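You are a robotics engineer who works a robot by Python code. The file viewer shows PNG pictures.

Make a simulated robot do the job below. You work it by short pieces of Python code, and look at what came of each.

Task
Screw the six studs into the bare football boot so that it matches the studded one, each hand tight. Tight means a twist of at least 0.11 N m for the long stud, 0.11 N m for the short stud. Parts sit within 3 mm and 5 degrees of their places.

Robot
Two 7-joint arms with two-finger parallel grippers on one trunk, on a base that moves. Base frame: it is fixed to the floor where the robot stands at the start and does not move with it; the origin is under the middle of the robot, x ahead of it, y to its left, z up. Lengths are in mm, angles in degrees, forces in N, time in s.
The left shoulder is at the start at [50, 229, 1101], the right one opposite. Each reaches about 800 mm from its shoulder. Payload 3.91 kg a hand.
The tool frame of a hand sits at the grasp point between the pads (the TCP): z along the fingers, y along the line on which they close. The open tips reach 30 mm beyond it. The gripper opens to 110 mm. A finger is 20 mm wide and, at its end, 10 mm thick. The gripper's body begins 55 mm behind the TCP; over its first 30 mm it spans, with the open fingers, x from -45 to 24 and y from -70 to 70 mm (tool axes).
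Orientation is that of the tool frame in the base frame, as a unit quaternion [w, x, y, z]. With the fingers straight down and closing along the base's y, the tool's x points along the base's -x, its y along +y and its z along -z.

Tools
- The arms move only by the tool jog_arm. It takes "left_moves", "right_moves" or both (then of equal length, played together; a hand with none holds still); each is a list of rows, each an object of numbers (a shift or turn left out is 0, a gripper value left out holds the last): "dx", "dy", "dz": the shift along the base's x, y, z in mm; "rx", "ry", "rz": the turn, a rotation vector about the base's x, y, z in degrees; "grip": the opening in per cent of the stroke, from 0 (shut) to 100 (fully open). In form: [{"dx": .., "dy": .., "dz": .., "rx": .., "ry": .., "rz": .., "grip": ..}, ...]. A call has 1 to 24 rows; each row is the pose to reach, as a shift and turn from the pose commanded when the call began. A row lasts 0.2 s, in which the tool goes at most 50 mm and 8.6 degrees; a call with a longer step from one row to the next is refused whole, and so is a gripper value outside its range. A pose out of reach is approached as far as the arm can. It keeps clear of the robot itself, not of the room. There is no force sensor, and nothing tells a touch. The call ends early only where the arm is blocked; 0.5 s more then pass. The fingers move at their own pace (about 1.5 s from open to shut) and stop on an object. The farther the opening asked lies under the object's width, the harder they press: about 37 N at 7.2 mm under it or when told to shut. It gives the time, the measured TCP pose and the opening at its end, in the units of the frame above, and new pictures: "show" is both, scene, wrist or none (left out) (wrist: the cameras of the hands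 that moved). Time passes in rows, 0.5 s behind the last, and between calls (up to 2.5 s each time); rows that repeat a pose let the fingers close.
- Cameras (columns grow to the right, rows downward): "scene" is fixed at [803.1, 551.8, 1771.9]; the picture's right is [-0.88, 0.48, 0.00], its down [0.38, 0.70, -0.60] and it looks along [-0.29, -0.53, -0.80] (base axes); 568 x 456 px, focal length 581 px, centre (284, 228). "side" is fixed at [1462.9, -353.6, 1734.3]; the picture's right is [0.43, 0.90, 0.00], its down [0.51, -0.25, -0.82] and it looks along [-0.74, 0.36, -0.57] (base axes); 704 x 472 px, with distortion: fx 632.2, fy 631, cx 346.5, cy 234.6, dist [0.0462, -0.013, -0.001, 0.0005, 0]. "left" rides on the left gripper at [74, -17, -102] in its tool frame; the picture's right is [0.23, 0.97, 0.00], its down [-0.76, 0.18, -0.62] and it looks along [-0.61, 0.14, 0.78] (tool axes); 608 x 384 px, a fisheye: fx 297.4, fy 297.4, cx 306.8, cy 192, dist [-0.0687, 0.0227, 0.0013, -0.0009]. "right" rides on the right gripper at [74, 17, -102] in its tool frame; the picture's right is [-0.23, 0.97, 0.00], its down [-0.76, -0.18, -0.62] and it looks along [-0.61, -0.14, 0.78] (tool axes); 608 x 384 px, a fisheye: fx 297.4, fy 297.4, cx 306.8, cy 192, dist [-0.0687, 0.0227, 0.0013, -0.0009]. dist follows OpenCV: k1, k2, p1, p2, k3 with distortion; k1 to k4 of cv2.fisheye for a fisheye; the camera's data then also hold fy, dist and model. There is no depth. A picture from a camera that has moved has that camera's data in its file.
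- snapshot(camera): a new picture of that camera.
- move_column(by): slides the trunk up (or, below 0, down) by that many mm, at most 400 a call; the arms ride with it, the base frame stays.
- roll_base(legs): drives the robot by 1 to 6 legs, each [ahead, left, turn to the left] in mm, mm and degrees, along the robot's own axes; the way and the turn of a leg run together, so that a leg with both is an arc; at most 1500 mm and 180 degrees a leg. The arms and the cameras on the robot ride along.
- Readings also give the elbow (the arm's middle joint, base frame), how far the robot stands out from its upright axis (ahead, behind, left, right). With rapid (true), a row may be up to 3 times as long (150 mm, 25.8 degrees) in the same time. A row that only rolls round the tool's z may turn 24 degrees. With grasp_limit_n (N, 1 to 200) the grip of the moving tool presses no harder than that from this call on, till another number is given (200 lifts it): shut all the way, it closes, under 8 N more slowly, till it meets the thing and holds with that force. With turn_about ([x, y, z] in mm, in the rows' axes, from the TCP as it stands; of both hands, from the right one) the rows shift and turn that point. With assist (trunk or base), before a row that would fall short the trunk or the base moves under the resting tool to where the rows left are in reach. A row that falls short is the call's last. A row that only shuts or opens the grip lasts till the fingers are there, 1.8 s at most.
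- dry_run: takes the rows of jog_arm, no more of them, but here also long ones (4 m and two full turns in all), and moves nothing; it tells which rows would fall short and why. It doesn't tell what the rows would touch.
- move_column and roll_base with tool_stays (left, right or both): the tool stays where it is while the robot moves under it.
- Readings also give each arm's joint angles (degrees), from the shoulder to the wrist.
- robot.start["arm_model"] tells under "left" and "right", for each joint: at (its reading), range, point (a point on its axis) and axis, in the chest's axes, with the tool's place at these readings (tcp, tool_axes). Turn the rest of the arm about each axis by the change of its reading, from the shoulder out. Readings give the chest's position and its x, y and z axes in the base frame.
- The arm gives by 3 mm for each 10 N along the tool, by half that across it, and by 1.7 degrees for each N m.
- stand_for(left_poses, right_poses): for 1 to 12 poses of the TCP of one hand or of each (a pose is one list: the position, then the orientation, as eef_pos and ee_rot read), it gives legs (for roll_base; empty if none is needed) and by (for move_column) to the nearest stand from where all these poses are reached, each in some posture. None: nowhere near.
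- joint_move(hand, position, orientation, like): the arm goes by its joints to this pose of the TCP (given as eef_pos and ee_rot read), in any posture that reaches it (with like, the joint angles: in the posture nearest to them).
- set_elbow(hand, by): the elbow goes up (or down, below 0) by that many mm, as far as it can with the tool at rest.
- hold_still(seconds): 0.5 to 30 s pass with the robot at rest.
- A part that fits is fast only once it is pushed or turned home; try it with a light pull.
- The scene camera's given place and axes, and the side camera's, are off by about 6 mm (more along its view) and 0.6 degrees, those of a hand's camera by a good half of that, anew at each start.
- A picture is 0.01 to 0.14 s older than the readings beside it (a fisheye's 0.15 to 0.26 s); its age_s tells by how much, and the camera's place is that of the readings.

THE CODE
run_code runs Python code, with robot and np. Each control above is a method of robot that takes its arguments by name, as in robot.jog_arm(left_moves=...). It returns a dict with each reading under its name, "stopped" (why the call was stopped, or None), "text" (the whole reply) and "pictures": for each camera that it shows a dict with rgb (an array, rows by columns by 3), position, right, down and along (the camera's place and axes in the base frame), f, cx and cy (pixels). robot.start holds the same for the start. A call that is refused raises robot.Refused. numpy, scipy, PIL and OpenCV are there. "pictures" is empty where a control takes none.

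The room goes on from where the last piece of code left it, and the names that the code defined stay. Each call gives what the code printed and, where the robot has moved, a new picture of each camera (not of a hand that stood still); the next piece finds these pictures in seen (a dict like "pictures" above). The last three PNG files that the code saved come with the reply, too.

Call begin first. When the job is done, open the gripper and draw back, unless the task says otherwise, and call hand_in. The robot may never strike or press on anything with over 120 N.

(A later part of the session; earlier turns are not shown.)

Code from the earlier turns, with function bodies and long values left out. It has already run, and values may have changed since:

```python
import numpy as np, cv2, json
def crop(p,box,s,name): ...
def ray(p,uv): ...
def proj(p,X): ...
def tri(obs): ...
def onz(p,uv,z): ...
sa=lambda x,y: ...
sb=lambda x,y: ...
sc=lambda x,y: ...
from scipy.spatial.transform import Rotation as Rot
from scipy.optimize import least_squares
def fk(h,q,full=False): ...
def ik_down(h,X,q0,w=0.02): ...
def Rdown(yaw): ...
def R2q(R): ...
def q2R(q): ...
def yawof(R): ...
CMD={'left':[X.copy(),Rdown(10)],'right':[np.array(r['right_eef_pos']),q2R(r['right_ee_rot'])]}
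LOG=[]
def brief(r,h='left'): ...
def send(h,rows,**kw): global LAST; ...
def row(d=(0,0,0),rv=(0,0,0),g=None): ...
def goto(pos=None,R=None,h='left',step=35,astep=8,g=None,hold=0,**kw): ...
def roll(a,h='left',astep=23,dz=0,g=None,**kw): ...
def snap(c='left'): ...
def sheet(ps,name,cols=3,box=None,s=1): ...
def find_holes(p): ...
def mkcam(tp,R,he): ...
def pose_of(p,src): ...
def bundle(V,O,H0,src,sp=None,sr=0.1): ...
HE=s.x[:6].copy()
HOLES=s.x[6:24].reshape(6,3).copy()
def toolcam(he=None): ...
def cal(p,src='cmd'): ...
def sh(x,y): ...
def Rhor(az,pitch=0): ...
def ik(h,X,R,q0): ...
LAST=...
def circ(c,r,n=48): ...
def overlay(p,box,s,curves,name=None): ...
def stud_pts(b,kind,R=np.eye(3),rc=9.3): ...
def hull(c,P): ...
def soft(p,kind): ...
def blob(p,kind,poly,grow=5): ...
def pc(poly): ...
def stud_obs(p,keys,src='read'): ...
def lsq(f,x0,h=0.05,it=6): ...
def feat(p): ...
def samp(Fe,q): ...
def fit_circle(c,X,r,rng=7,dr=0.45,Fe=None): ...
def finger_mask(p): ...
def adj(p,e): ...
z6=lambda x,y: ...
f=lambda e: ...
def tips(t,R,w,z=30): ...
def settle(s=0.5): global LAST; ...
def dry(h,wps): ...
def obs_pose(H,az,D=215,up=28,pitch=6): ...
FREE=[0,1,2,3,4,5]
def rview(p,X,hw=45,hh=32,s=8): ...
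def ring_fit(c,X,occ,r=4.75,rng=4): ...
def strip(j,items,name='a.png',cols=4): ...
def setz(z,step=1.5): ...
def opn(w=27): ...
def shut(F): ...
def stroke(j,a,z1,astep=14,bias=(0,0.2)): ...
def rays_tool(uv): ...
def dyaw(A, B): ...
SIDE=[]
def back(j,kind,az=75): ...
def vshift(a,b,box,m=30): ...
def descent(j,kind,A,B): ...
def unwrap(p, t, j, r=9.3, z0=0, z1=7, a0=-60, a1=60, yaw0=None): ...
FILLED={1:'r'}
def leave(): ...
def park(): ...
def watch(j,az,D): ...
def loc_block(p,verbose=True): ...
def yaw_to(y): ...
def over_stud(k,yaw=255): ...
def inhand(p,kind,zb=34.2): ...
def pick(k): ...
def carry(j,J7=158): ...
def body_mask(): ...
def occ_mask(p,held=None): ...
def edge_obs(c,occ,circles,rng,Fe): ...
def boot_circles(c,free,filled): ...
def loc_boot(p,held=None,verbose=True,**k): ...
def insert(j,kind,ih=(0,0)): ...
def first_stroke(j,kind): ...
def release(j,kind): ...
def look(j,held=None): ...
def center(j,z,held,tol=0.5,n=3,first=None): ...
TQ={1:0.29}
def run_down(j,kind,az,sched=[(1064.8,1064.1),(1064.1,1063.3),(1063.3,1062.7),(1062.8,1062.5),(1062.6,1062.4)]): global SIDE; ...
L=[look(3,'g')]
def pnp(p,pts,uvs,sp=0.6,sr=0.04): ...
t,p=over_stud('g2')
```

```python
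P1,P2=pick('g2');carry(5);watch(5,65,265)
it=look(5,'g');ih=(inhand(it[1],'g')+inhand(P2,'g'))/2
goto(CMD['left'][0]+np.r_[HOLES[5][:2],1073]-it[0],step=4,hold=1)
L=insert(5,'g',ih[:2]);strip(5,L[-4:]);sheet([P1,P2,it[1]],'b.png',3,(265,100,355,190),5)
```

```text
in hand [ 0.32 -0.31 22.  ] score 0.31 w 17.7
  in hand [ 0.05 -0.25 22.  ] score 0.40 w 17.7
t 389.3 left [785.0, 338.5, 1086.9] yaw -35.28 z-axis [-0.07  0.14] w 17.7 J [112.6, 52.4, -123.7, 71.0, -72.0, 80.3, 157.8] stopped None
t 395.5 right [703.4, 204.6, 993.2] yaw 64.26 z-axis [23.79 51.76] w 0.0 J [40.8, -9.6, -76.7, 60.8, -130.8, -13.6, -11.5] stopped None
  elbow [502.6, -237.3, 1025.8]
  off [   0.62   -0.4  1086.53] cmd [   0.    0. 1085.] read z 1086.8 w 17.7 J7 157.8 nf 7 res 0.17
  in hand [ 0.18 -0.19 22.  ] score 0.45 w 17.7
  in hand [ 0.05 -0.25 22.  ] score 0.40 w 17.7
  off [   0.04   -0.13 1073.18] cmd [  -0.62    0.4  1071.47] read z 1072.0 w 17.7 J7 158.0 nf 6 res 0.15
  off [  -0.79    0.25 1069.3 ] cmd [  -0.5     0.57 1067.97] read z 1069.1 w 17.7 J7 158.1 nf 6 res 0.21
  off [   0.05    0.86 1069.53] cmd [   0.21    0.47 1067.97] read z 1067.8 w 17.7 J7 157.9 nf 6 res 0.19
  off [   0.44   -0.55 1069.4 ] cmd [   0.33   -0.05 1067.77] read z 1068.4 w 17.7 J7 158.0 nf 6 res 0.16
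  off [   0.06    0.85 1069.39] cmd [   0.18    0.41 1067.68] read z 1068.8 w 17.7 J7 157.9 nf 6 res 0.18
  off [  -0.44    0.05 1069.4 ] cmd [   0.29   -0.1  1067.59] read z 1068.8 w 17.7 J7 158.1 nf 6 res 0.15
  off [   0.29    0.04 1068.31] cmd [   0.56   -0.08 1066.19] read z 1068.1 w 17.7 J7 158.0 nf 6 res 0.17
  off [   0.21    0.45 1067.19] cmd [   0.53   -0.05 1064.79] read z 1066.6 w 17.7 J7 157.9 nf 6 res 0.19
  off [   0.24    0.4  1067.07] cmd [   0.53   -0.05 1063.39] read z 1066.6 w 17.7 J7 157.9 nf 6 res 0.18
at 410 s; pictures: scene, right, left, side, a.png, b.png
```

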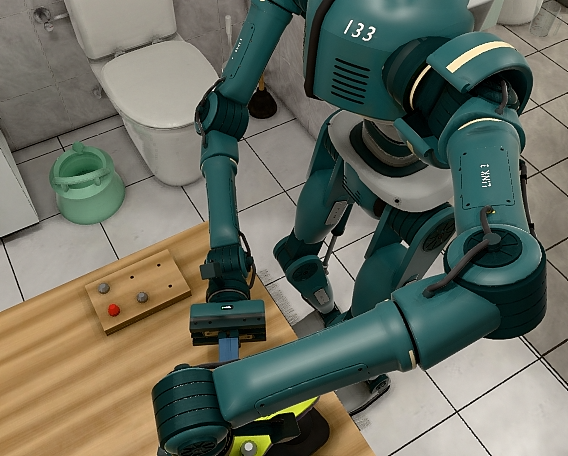

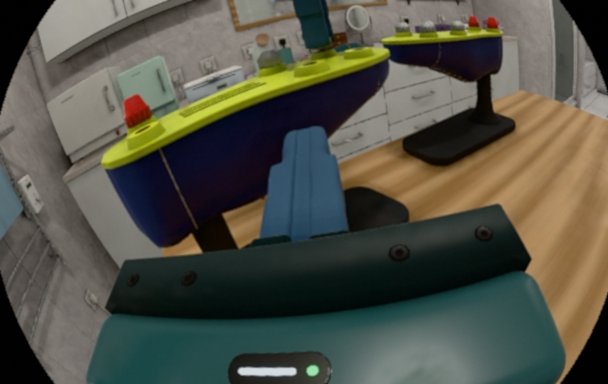

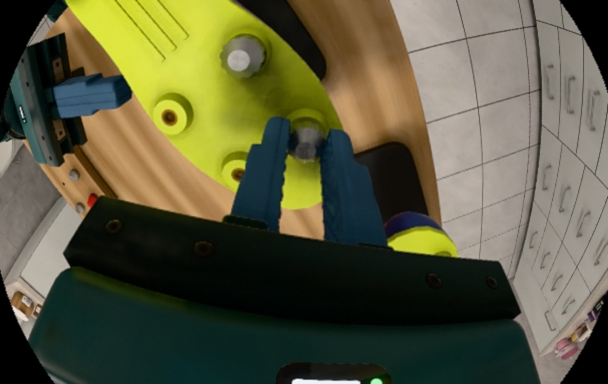

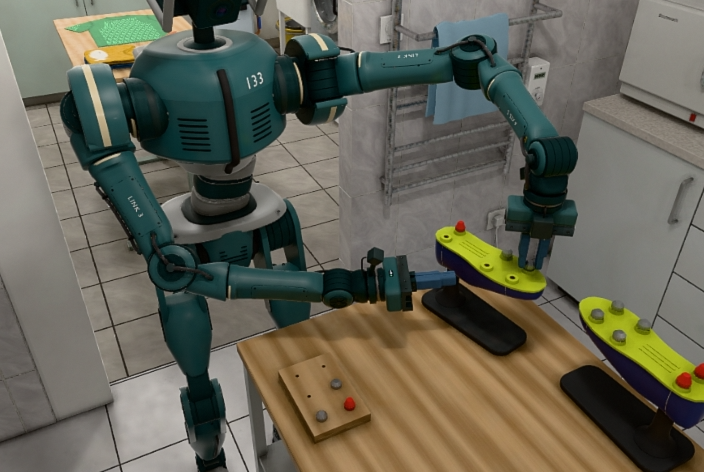

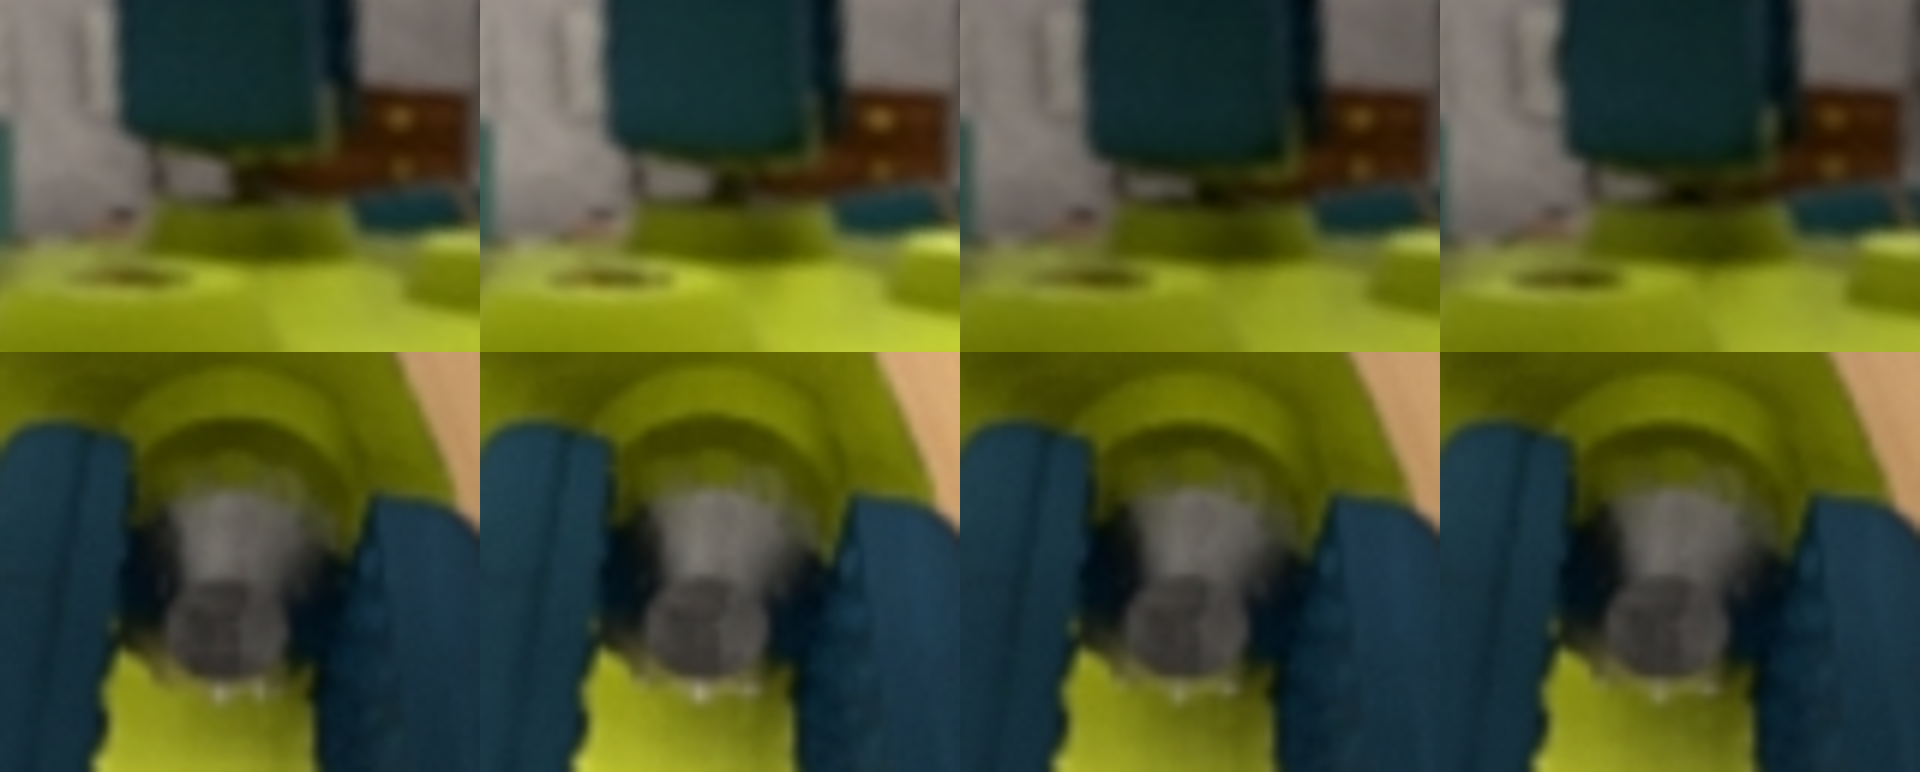

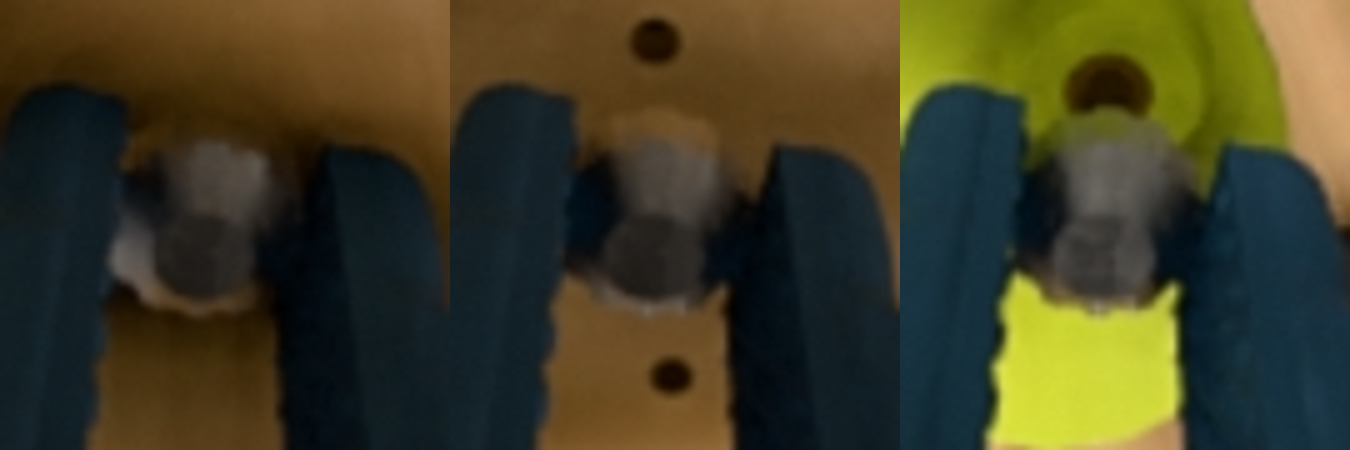

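```python
def first_stroke(j,kind,zc):
    setz(zc-2.0,0.75);L=[look(j,kind)]
    for z in(zc-2.3,zc-2.6):
        r=stroke(j,-159,z,astep=12,bias=(0,0.1));assert not r['stopped'];L.append(look(j,kind))
    z=L[-1][0][2];setz(z+2.8,1);L.append(look(j,kind));print('pull: rose by %.2f of 2.8'%(L[-1][0][2]-z));setz(z-0.3,1)
    return L,L[-1][0][2]-z
L,rise=first_stroke(5,'g',1066.7);strip(5,L)
```

```text
off [   0.21    0.45 1067.16] cmd [   0.53   -0.05 1064.7 ] read z 1066.6 w 17.7 J7 157.9 nf 6 res 0.20
  off [  -0.49   -0.29 1065.39] cmd [   0.     0.1 1064.4] read z 1066.2 w 17.7 J7 0.2 nf 6 res 0.15
  off [   0.12    0.39 1065.71] cmd [   0.     0.1 1064.1] read z 1065.1 w 17.7 J7 -158.3 nf 6 res 0.18
  off [   0.13    0.41 1065.8 ] cmd [   0.      0.1  1068.51] read z 1065.2 w 17.7 J7 -158.3 nf 5 res 0.13
pull: rose by 0.09 of 2.8
at 422 s; pictures: scene, left, side, a.png
```

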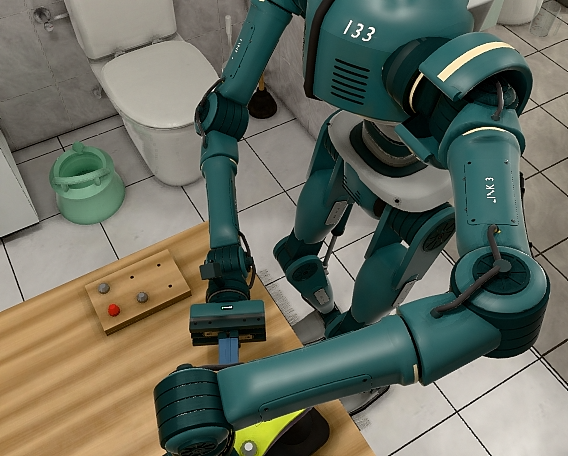

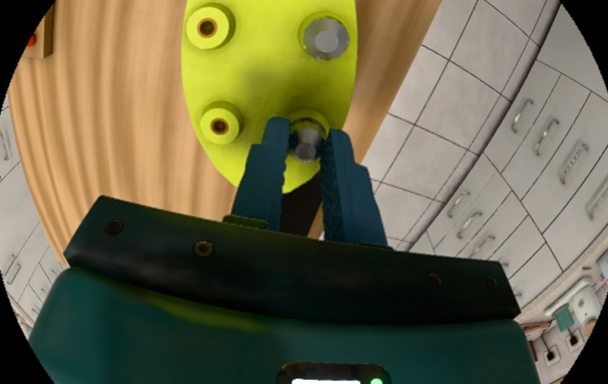

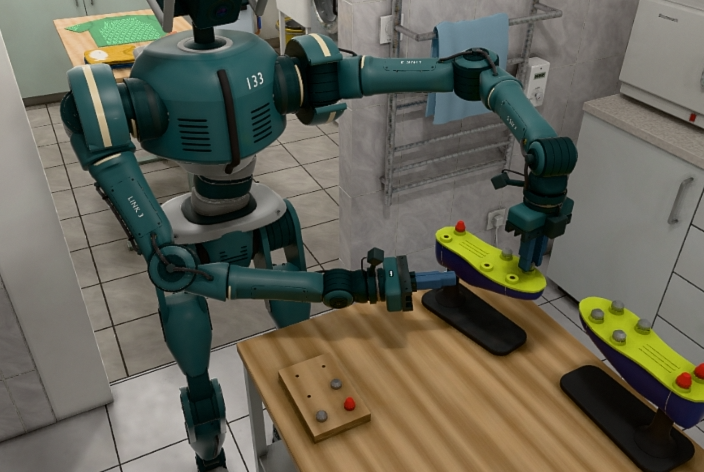

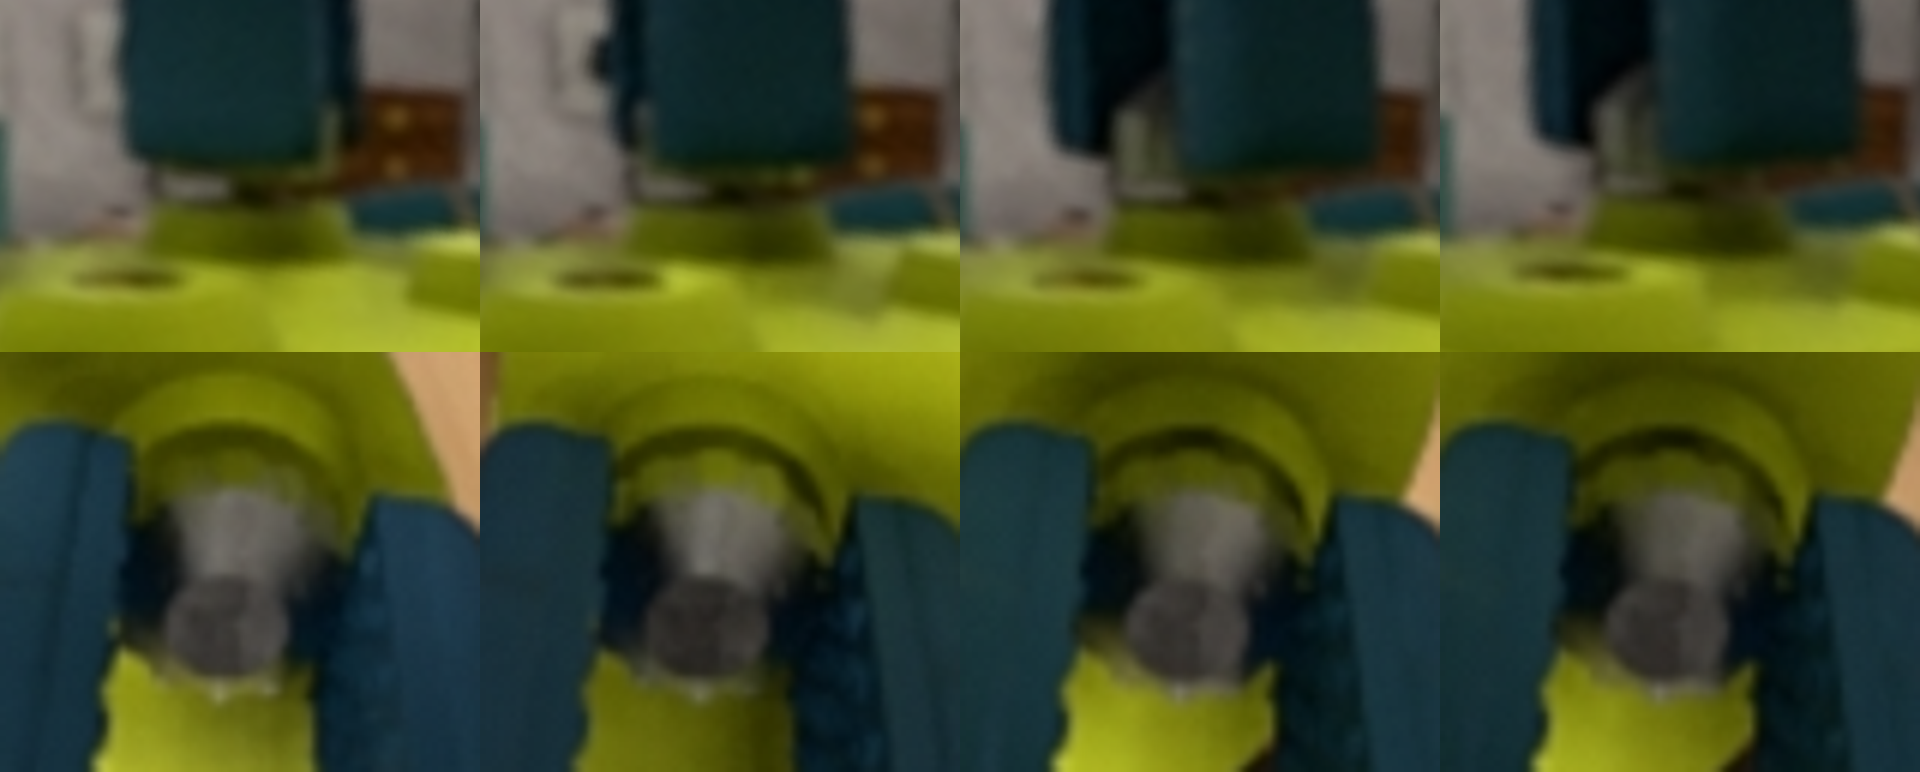

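```python
def center(j,z,held,tol=0.65,n=2,first=None):
    it=first or look(j,held)
    for i in range(n):
        e=np.r_[HOLES[j][:2],z]-it[0]
        if np.linalg.norm(e[:2])<tol and abs(e[2])<0.7: break
        goto(CMD['left'][0]+np.clip(e*0.6,-1.5,1.5),step=3,hold=1);it=look(j,held)
    return it
def run_down(j,kind,az,sched=[(1064.7,1064.0),(1064.0,1063.2),(1063.2,1062.6),(1062.7,1062.4),(1062.6,1062.4)],first=True):
    global SIDE
    if first: SIDE=[];release(j,kind)
    L=[]
    for zg,z1 in sched:
        back(j,kind,az)
        center(j,zg,kind);shut(15);w0=LAST['left_gripper_width'];assert 17<w0<20
        r=stroke(j,-305,z1,bias=(0,0.1));assert not r['stopped'];roll(-14,astep=2.8);L.append(look(j,kind))
        T=release(j,kind)
        if T>0.15: break
    roll((az+180-yawof(CMD['left'][1]))%360);settle(0.5);SIDE.append(snap('right'))
    TQ[j]=T;sheet([rview(p,HOLES[j]+[0,0,6+3*(kind=='r')],24,24,8) for p in SIDE],'b.png',5);return T
run_down(5,'g',65)
```

```text
spring-back -0.018 deg -> 0.01 Nm n 49 J7 -158.4 -158.4
  off [   0.48    0.79 1066.01] cmd [   0.      0.1  1065.41] read z 1064.6 w 27.0 J7 158.1 nf 5 res 0.20
  off [  -0.06    0.   1066.08] cmd [  -0.29   -0.38 1064.62] read z 1066.4 w 27.0 J7 158.3 nf 5 res 0.20
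  off [  -0.13    0.05 1065.19] cmd [  -0.25   -0.38 1063.79] read z 1064.0 w 27.0 J7 158.3 nf 5 res 0.18
  off [   0.18    0.34 1064.13] cmd [   0.     0.1 1064. ] read z 1063.0 w 18.5 J7 -159.2 nf 5 res 0.14
  spring-back -0.003 deg -> 0.00 Nm n 47 J7 -159.2 -159.2
  off [  -0.21    0.24 1064.5 ] cmd [   0.     0.1 1064. ] read z 1063.1 w 26.5 J7 158.5 nf 4 res 0.19
  off [  -0.08    0.32 1063.74] cmd [   0.     0.1 1063.2] read z 1064.4 w 18.2 J7 -159.4 nf 4 res 0.10
  spring-back -0.008 deg -> 0.00 Nm n 45 J7 -159.4 -159.5
  off [  -0.44    0.18 1064.02] cmd [   0.     0.1 1063.2] read z 1062.0 w 27.4 J7 159.0 nf 4 res 0.23
  off [  -0.47    0.21 1063.95] cmd [   0.26   -0.01 1062.71] read z 1062.0 w 27.4 J7 158.9 nf 4 res 0.20
  off [  -0.46    0.2  1063.96] cmd [   0.55   -0.14 1062.26] read z 1062.0 w 27.4 J7 159.0 nf 4 res 0.19
  off [  -0.14    0.23 1062.86] cmd [   0.     0.1 1062.6] read z 1063.3 w 18.1 J7 -159.1 nf 4 res 0.11
  spring-back -0.015 deg -> 0.01 Nm n 42 J7 -159.1 -159.1
  off [   0.32    0.6  1063.81] cmd [   0.     0.1 1062.6] read z 1063.0 w 27.1 J7 158.5 nf 5 res 0.25
  off [  -0.2    -0.1  1063.11] cmd [  -0.19   -0.26 1061.94] read z 1062.1 w 27.1 J7 158.7 nf 4 res 0.21
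  off [  -0.06    0.28 1062.86] cmd [   0.     0.1 1062.4] read z 1062.5 w 18.0 J7 -159.1 nf 5 res 0.10
  spring-back 0.003 deg -> -0.00 Nm n 44 J7 -159.1 -159.1
  off [  -0.28    0.23 1063.22] cmd [   0.     0.1 1062.4] read z 1062.6 w 27.6 J7 159.1 nf 4 res 0.21
  off [  -0.01    0.31 1062.91] cmd [   0.     0.1 1062.4] read z 1062.8 w 18.5 J7 -159.0 nf 5 res 0.12
  spring-back 0.014 deg -> -0.01 Nm n 45 J7 -159.0 -158.9
at 509 s; pictures: scene, left, side, b.png
```

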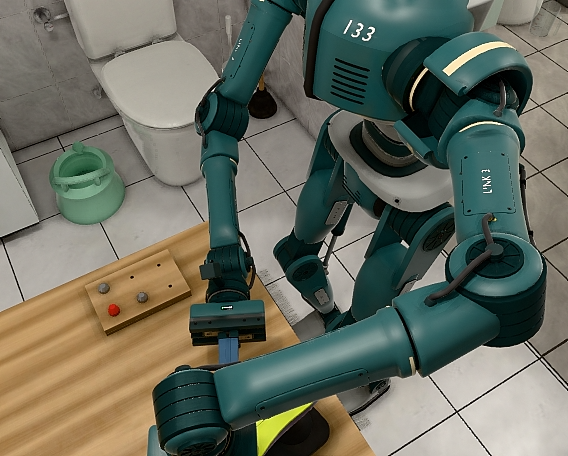

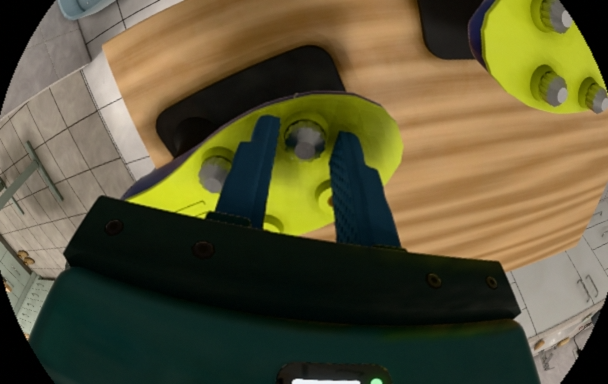

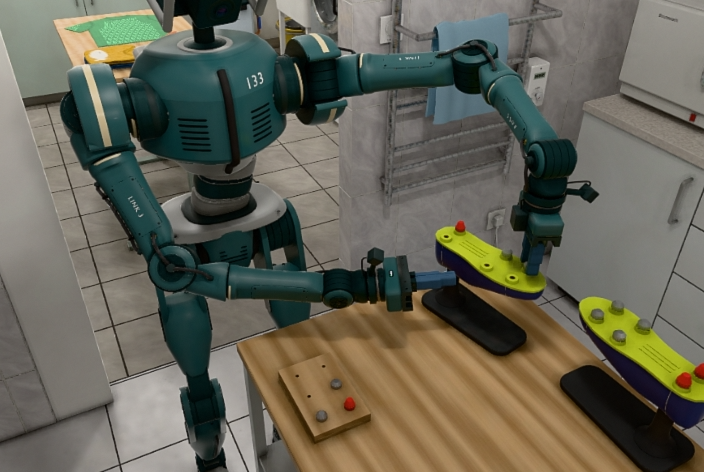

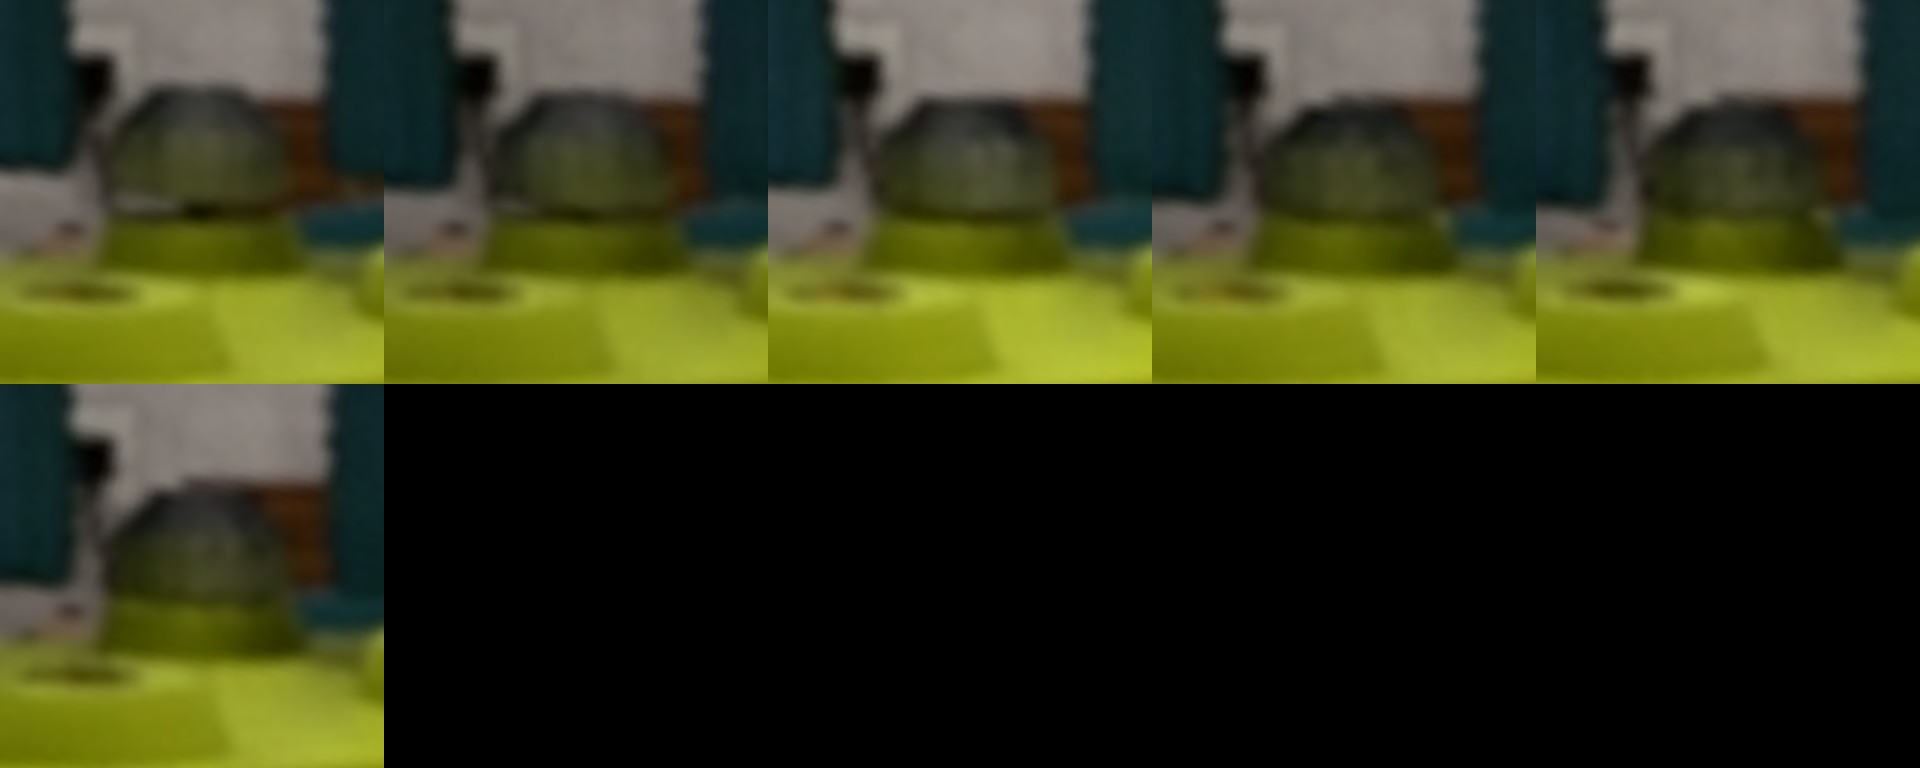

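```python
def windup(n=10,st=0.4):
    A=snap();tot=0;out=[];ws=[]
    for i in range(n):
        roll(-st);settle(0.5);B=snap();tot+=dyaw(A,B)[0];A=B;out.append(st*(i+1)+tot);ws.append(LAST['left_gripper_width'])
    print('  lag',np.round(out,2),'w',ws);return np.array(out)
roll(-4,astep=2);center(5,1062.5,'g');roll(-2,astep=1);settle(0.5)
print('open');a=windup(8)
shut(15);print('15 N');b=windup(14)
release(5,'g')
```

```text
off [   0.13   -0.03 1063.05] cmd [   0.     0.1 1062.4] read z 1062.7 w 27.5 J7 74.8 nf 3 res 0.20
open
  lag [-0.1  -0.21 -0.3   0.13  0.03 -0.06 -0.11 -0.21] w [27.5, 27.5, 27.5, 27.5, 27.5, 27.5, 27.5, 27.5]
15 N
  lag [0.4  0.5  0.55 0.41 0.46 0.57 0.67 0.49 0.42 0.44 0.57 0.62 0.46 0.55] w [18.3, 18.3, 18.3, 18.3, 18.3, 18.4, 18.4, 18.4, 18.4, 18.4, 18.4, 18.4, 18.4, 18.4]
  spring-back -0.543 deg -> 0.32 Nm n 24 J7 64.3 63.7
at 533 s; pictures: scene, left, side
```

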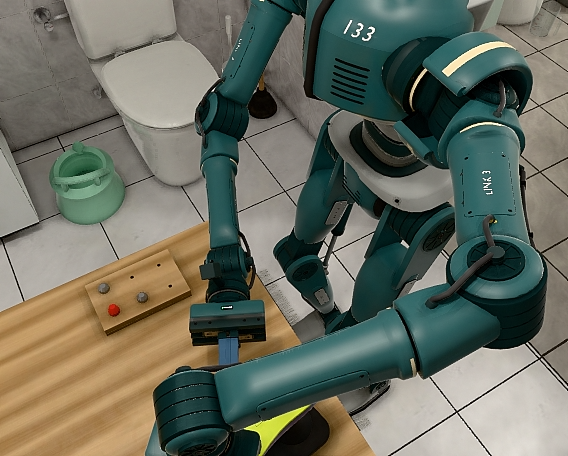

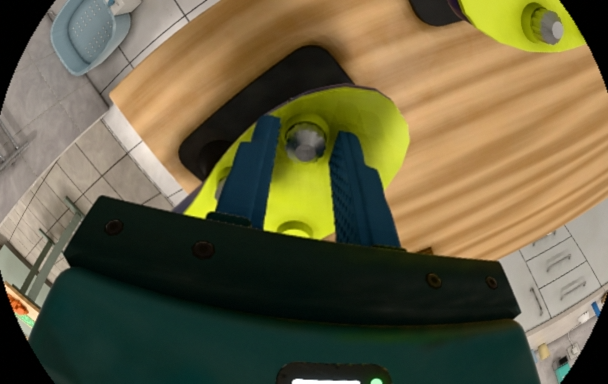

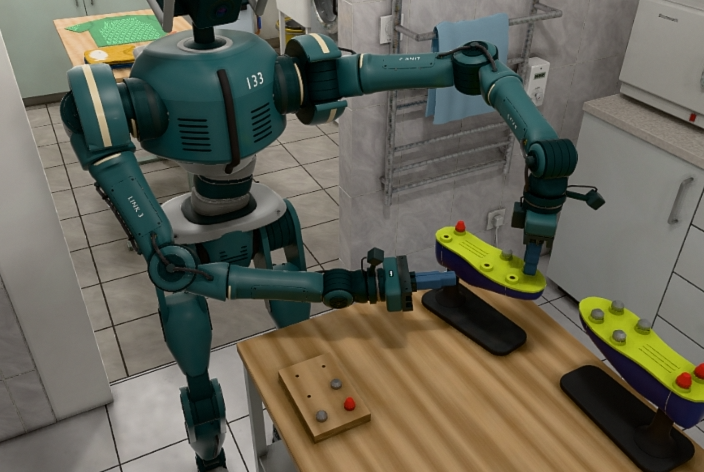

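```python
TQ[5]=0.24;FILLED[5]='g';FREE.remove(5)
leave();park()
t,p=over_stud('g3');X=inhand(p,'g',t[2]-878);crop(p,(235,75,385,195),5,'a.png')
```

```text
block loc [764.01 -37.68 936.22] rot [-0.01  0.01  0.02] maxres 0.22 ['g2', 'g3', 'r1', 'r2'] cmd [764.32 -36.95 935.  ]
  block loc [764.75 -36.36 916.91] rot [-0.    0.01  0.01] maxres 0.43 ['g2', 'g3', 'r2'] cmd [764.63 -36.22 916.78]
  block loc [764.07 -37.8  912.15] rot [-0.    0.   -0.01] maxres 0.29 ['g2', 'g3', 'r2'] cmd [764.2  -36.81 911.76]
  block loc [764.61 -37.03 912.03] rot [-0.    0.   -0.01] maxres 0.52 ['g2', 'g3', 'r2'] cmd [764.37 -36.22 911.59]
  in hand [-0.25 -0.37 21.83] score 0.38 w 34.4
at 551 s; pictures: scene, right, left, side, a.png
```

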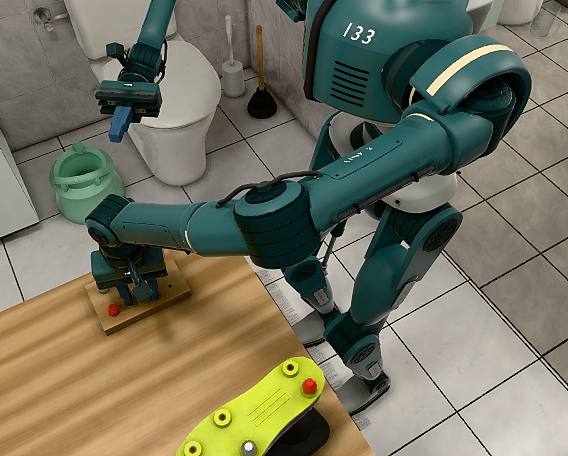

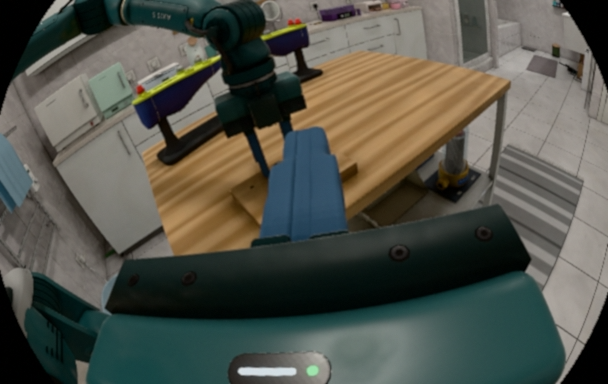

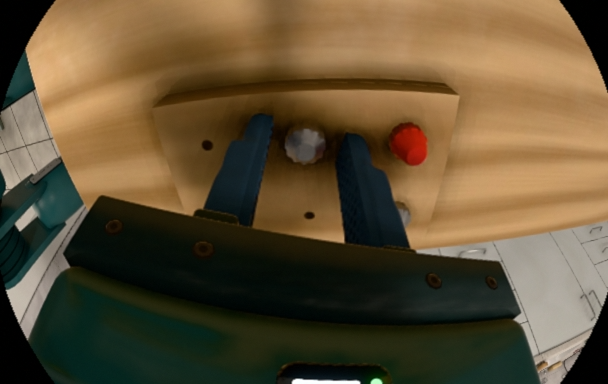

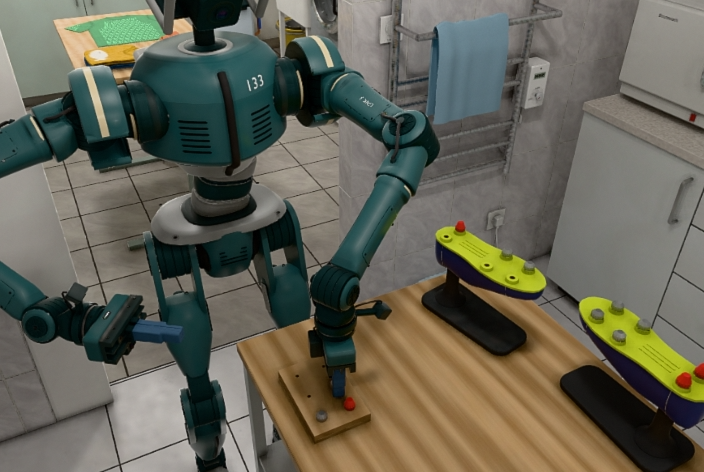

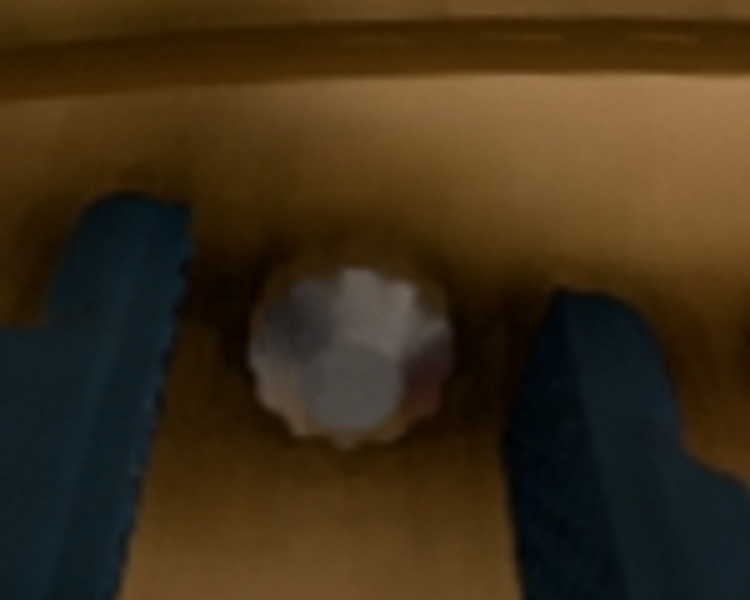

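```python
P1,P2=pick('g3');carry(4);watch(4,62,215)
it=look(4,'g');ih=(inhand(it[1],'g')+inhand(P2,'g'))/2
goto(CMD['left'][0]+np.r_[HOLES[4][:2],1073]-it[0],step=4,hold=1)
L=insert(4,'g',ih[:2]);strip(4,L[-4:]);sheet([P1,P2,it[1]],'b.png',3,(265,100,355,190),5)
```

```text
in hand [-0.22 -0.24 22.  ] score 0.33 w 18.1
  in hand [-0.39 -0.24 22.  ] score 0.41 w 18.1
t 563.4 left [793.3, 293.1, 1085.1] yaw -40.75 z-axis [-0.07  0.15] w 18.1 J [112.4, 48.2, -122.9, 73.0, -71.1, 79.9, 158.0] stopped None
t 569.9 right [730.0, 208.7, 991.8] yaw 60.90 z-axis [26.8  50.27] w 0.0 J [44.0, -12.5, -77.8, 54.5, -123.7, -16.2, -15.4] stopped None
  elbow [509.4, -221.3, 1036.3]
  off [   0.28   -0.49 1085.39] cmd [   0.    0. 1085.] read z 1085.2 w 18.1 J7 158.0 nf 5 res 0.14
  in hand [-0.28 -0.22 22.  ] score 0.44 w 18.1
  in hand [-0.39 -0.24 22.  ] score 0.41 w 18.1
  off [   0.09   -0.38 1072.21] cmd [  -0.28    0.49 1072.61] read z 1073.2 w 18.1 J7 158.1 nf 4 res 0.09
  off [  -0.03    0.63 1069.82] cmd [  -0.42    1.03 1069.99] read z 1069.3 w 18.1 J7 158.0 nf 4 res 0.11
  off [   0.02    0.64 1068.17] cmd [  -0.44    0.93 1068.59] read z 1068.3 w 18.1 J7 158.0 nf 4 res 0.11
  off [  -0.01    0.59 1067.15] cmd [  -0.49    0.84 1067.19] read z 1066.7 w 18.1 J7 158.0 nf 4 res 0.12
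  off [   0.03    0.22 1065.75] cmd [  -0.49    0.84 1065.79] read z 1066.1 w 18.1 J7 158.2 nf 4 res 0.10
  off [   0.04    0.22 1065.71] cmd [  -0.49    0.84 1064.39] read z 1066.1 w 18.1 J7 158.2 nf 4 res 0.11
at 580 s; pictures: scene, right, left, side, a.png, b.png
```

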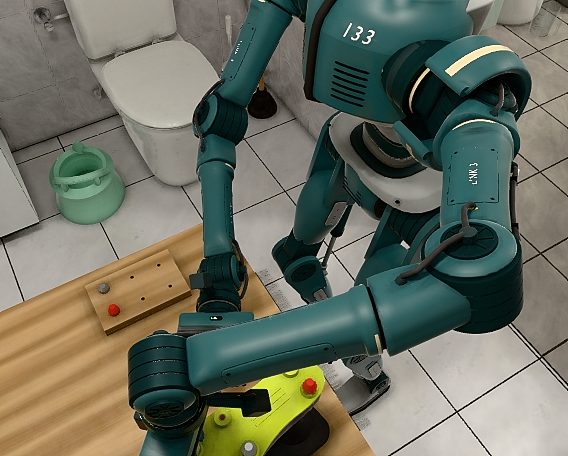

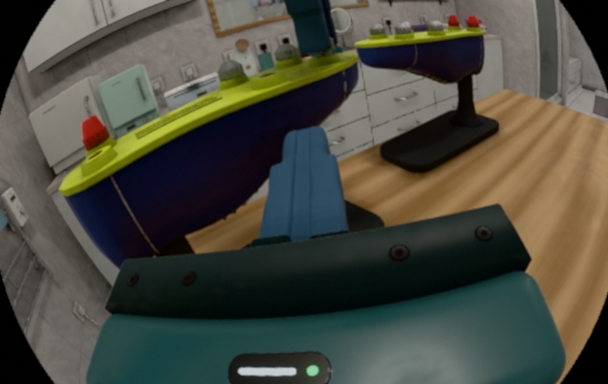

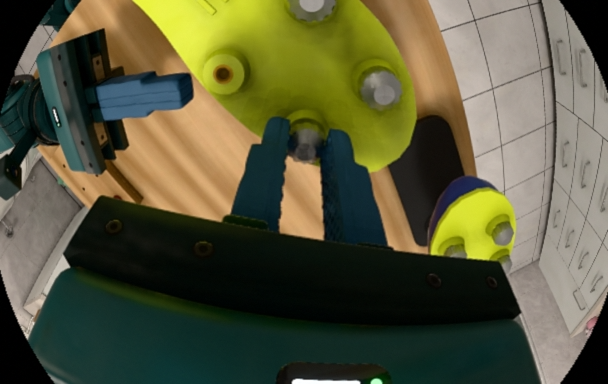

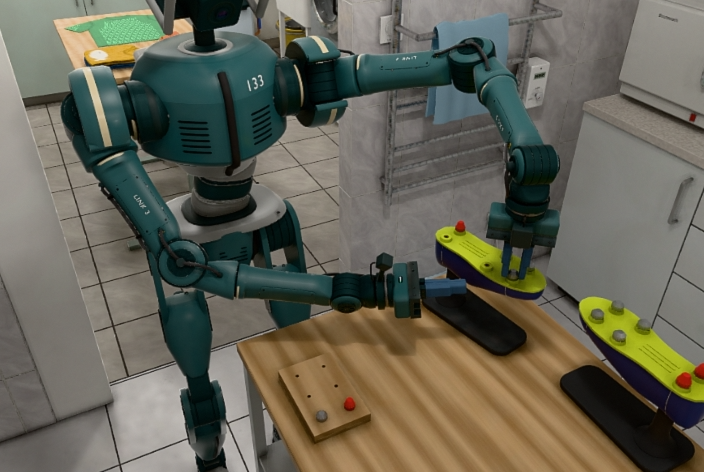

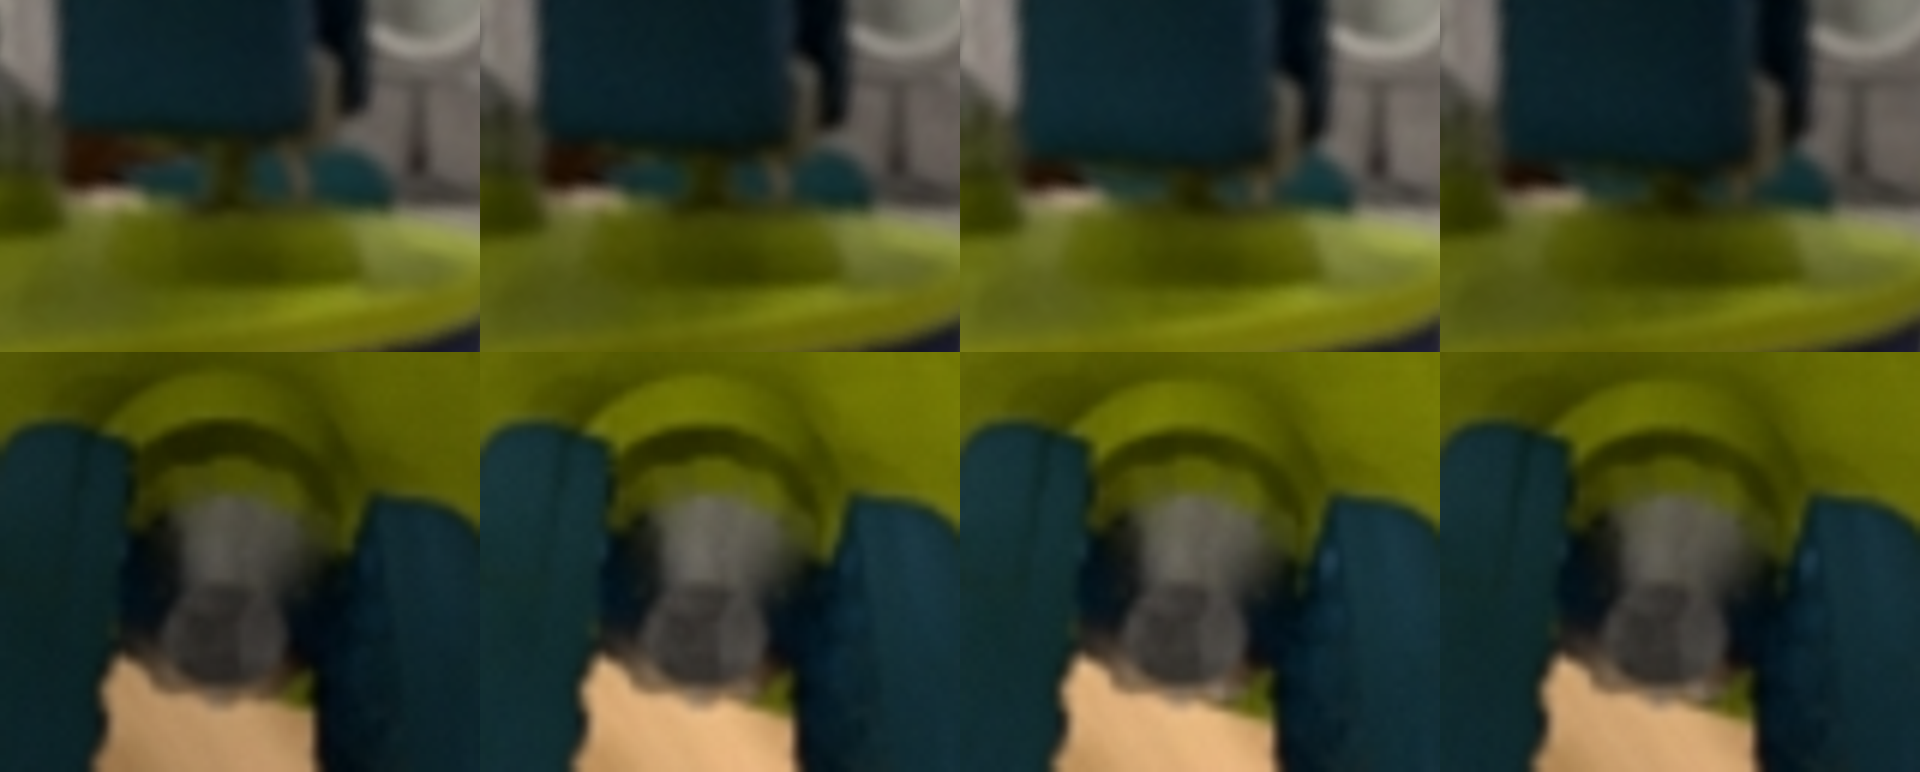

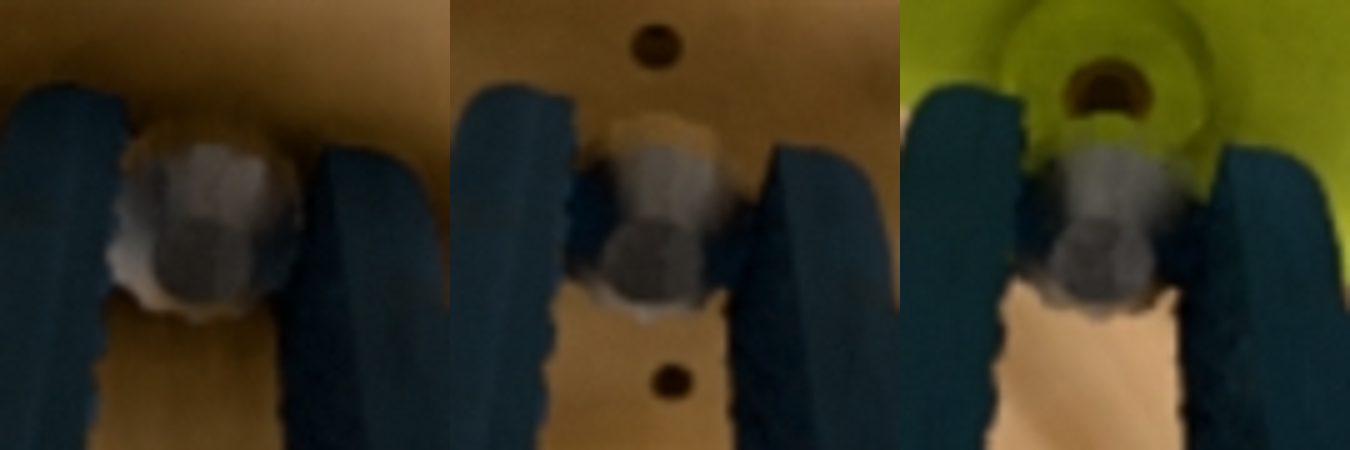

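```python
def verify(j,kind,F=16):
    roll(-4,astep=2);center(j,1062.5,kind);roll(-2,astep=1);settle(0.5)
    a=windup(10);A=snap();shut(F);d0=dyaw(A,snap())[0];b=windup(12)
    T=(a[-1]+d0+b[2:].mean()-a.mean())/1.7;print('twist by lag: %.2f Nm (d0 %.2f)'%(T,d0))
    ws=[]
    for i in range(4): roll(-7,astep=3.5);ws.append(LAST['left_gripper_width'])
    print('  widths over the ribs',ws);release(j,kind);TQ[j]=T;return T
L,rise=first_stroke(4,'g',1065.8);strip(4,L)
if rise<0.6:
    run_down(4,'g',62,sched=[(1064.7,1064.0),(1064.0,1063.2),(1063.2,1062.6),(1062.7,1062.4)])
    verify(4,'g')
```

```text
off [   0.03    0.22 1065.72] cmd [  -0.49    0.84 1063.8 ] read z 1066.1 w 18.1 J7 158.2 nf 4 res 0.11
  off [  -0.62   -0.19 1063.56] cmd [   0.     0.1 1063.5] read z 1065.6 w 17.9 J7 1.0 nf 2 res 0.19
  off [   0.11    0.16 1064.24] cmd [   0.     0.1 1063.2] read z 1065.7 w 17.9 J7 -157.9 nf 5 res 0.22
  off [   0.08    0.16 1064.36] cmd [   0.      0.1  1067.04] read z 1065.7 w 17.9 J7 -157.6 nf 5 res 0.18
pull: rose by 0.13 of 2.8
  spring-back -0.025 deg -> 0.01 Nm n 45 J7 -157.8 -157.8
  off [   0.4    -0.42 1063.32] cmd [   0.      0.1  1063.94] read z 1063.5 w 26.9 J7 158.1 nf 4 res 0.11
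  off [   0.41   -0.38 1064.22] cmd [  -0.24    0.35 1064.76] read z 1064.4 w 26.9 J7 158.1 nf 4 res 0.10
  off [   0.62    0.18 1063.25] cmd [   0.     0.1 1064. ] read z 1065.3 w 18.5 J7 -159.2 nf 5 res 0.20
  spring-back 0.002 deg -> -0.00 Nm n 49 J7 -159.2 -159.2
  off [   0.29   -0.14 1063.52] cmd [   0.     0.1 1064. ] read z 1065.3 w 26.7 J7 158.1 nf 4 res 0.13
  off [   0.23    0.22 1062.42] cmd [   0.     0.1 1063.2] read z 1063.8 w 18.1 J7 -158.9 nf 4 res 0.23
  spring-back -0.060 deg -> 0.04 Nm n 48 J7 -158.9 -159.2
  off [  -0.14   -0.55 1062.59] cmd [   0.     0.1 1063.2] read z 1063.3 w 27.1 J7 158.4 nf 3 res 0.17
  off [   0.29    0.16 1061.52] cmd [   0.     0.1 1062.6] read z 1062.7 w 18.3 J7 -159.5 nf 4 res 0.27
  spring-back -0.015 deg -> 0.01 Nm n 45 J7 -159.5 -159.5
  off [   0.06   -1.14 1062.11] cmd [   0.     0.1 1062.6] read z 1063.0 w 27.2 J7 158.5 nf 4 res 0.13
  off [   0.5    -0.27 1061.86] cmd [  -0.04    0.78 1062.96] read z 1062.4 w 27.2 J7 158.3 nf 3 res 0.14
  off [  -0.39    0.26 1062.06] cmd [  -0.34    0.94 1063.46] read z 1063.3 w 27.2 J7 158.4 nf 4 res 0.16
  off [   0.3     0.21 1061.53] cmd [   0.     0.1 1062.4] read z 1061.9 w 18.1 J7 -158.7 nf 4 res 0.26
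  spring-back -0.041 deg -> 0.02 Nm n 45 J7 -158.7 -158.7
  off [  -0.2    -0.84 1061.38] cmd [   0.     0.1 1062.4] read z 1062.0 w 27.2 J7 77.5 nf 3 res 0.17
  off [   0.34   -0.05 1062.46] cmd [   0.12    0.61 1063.07] read z 1063.3 w 27.2 J7 77.2 nf 2 res 0.16
  lag [-0.06 -0.14 -0.25  0.18  0.06  0.01 -0.11 -0.19  0.24  0.13] w [27.2, 27.2, 27.2, 27.2, 27.2, 27.2, 27.2, 27.2, 27.2, 27.2]
  lag [0.09 0.15 0.24 0.37 0.28 0.19 0.29 0.16 0.22 0.29 0.37 0.29] w [18.0, 18.0, 18.0, 18.0, 18.0, 17.9, 17.9, 17.9, 18.0, 18.0, 18.0, 18.0]
twist by lag: 0.21 Nm (d0 -0.06)
  widths over the ribs [18.6, 18.6, 18.3, 18.3]
  spring-back -3.715 deg -> 2.19 Nm n 24 J7 39.4 38.8
at 690 s; pictures: scene, left, side, a.png, b.png
```

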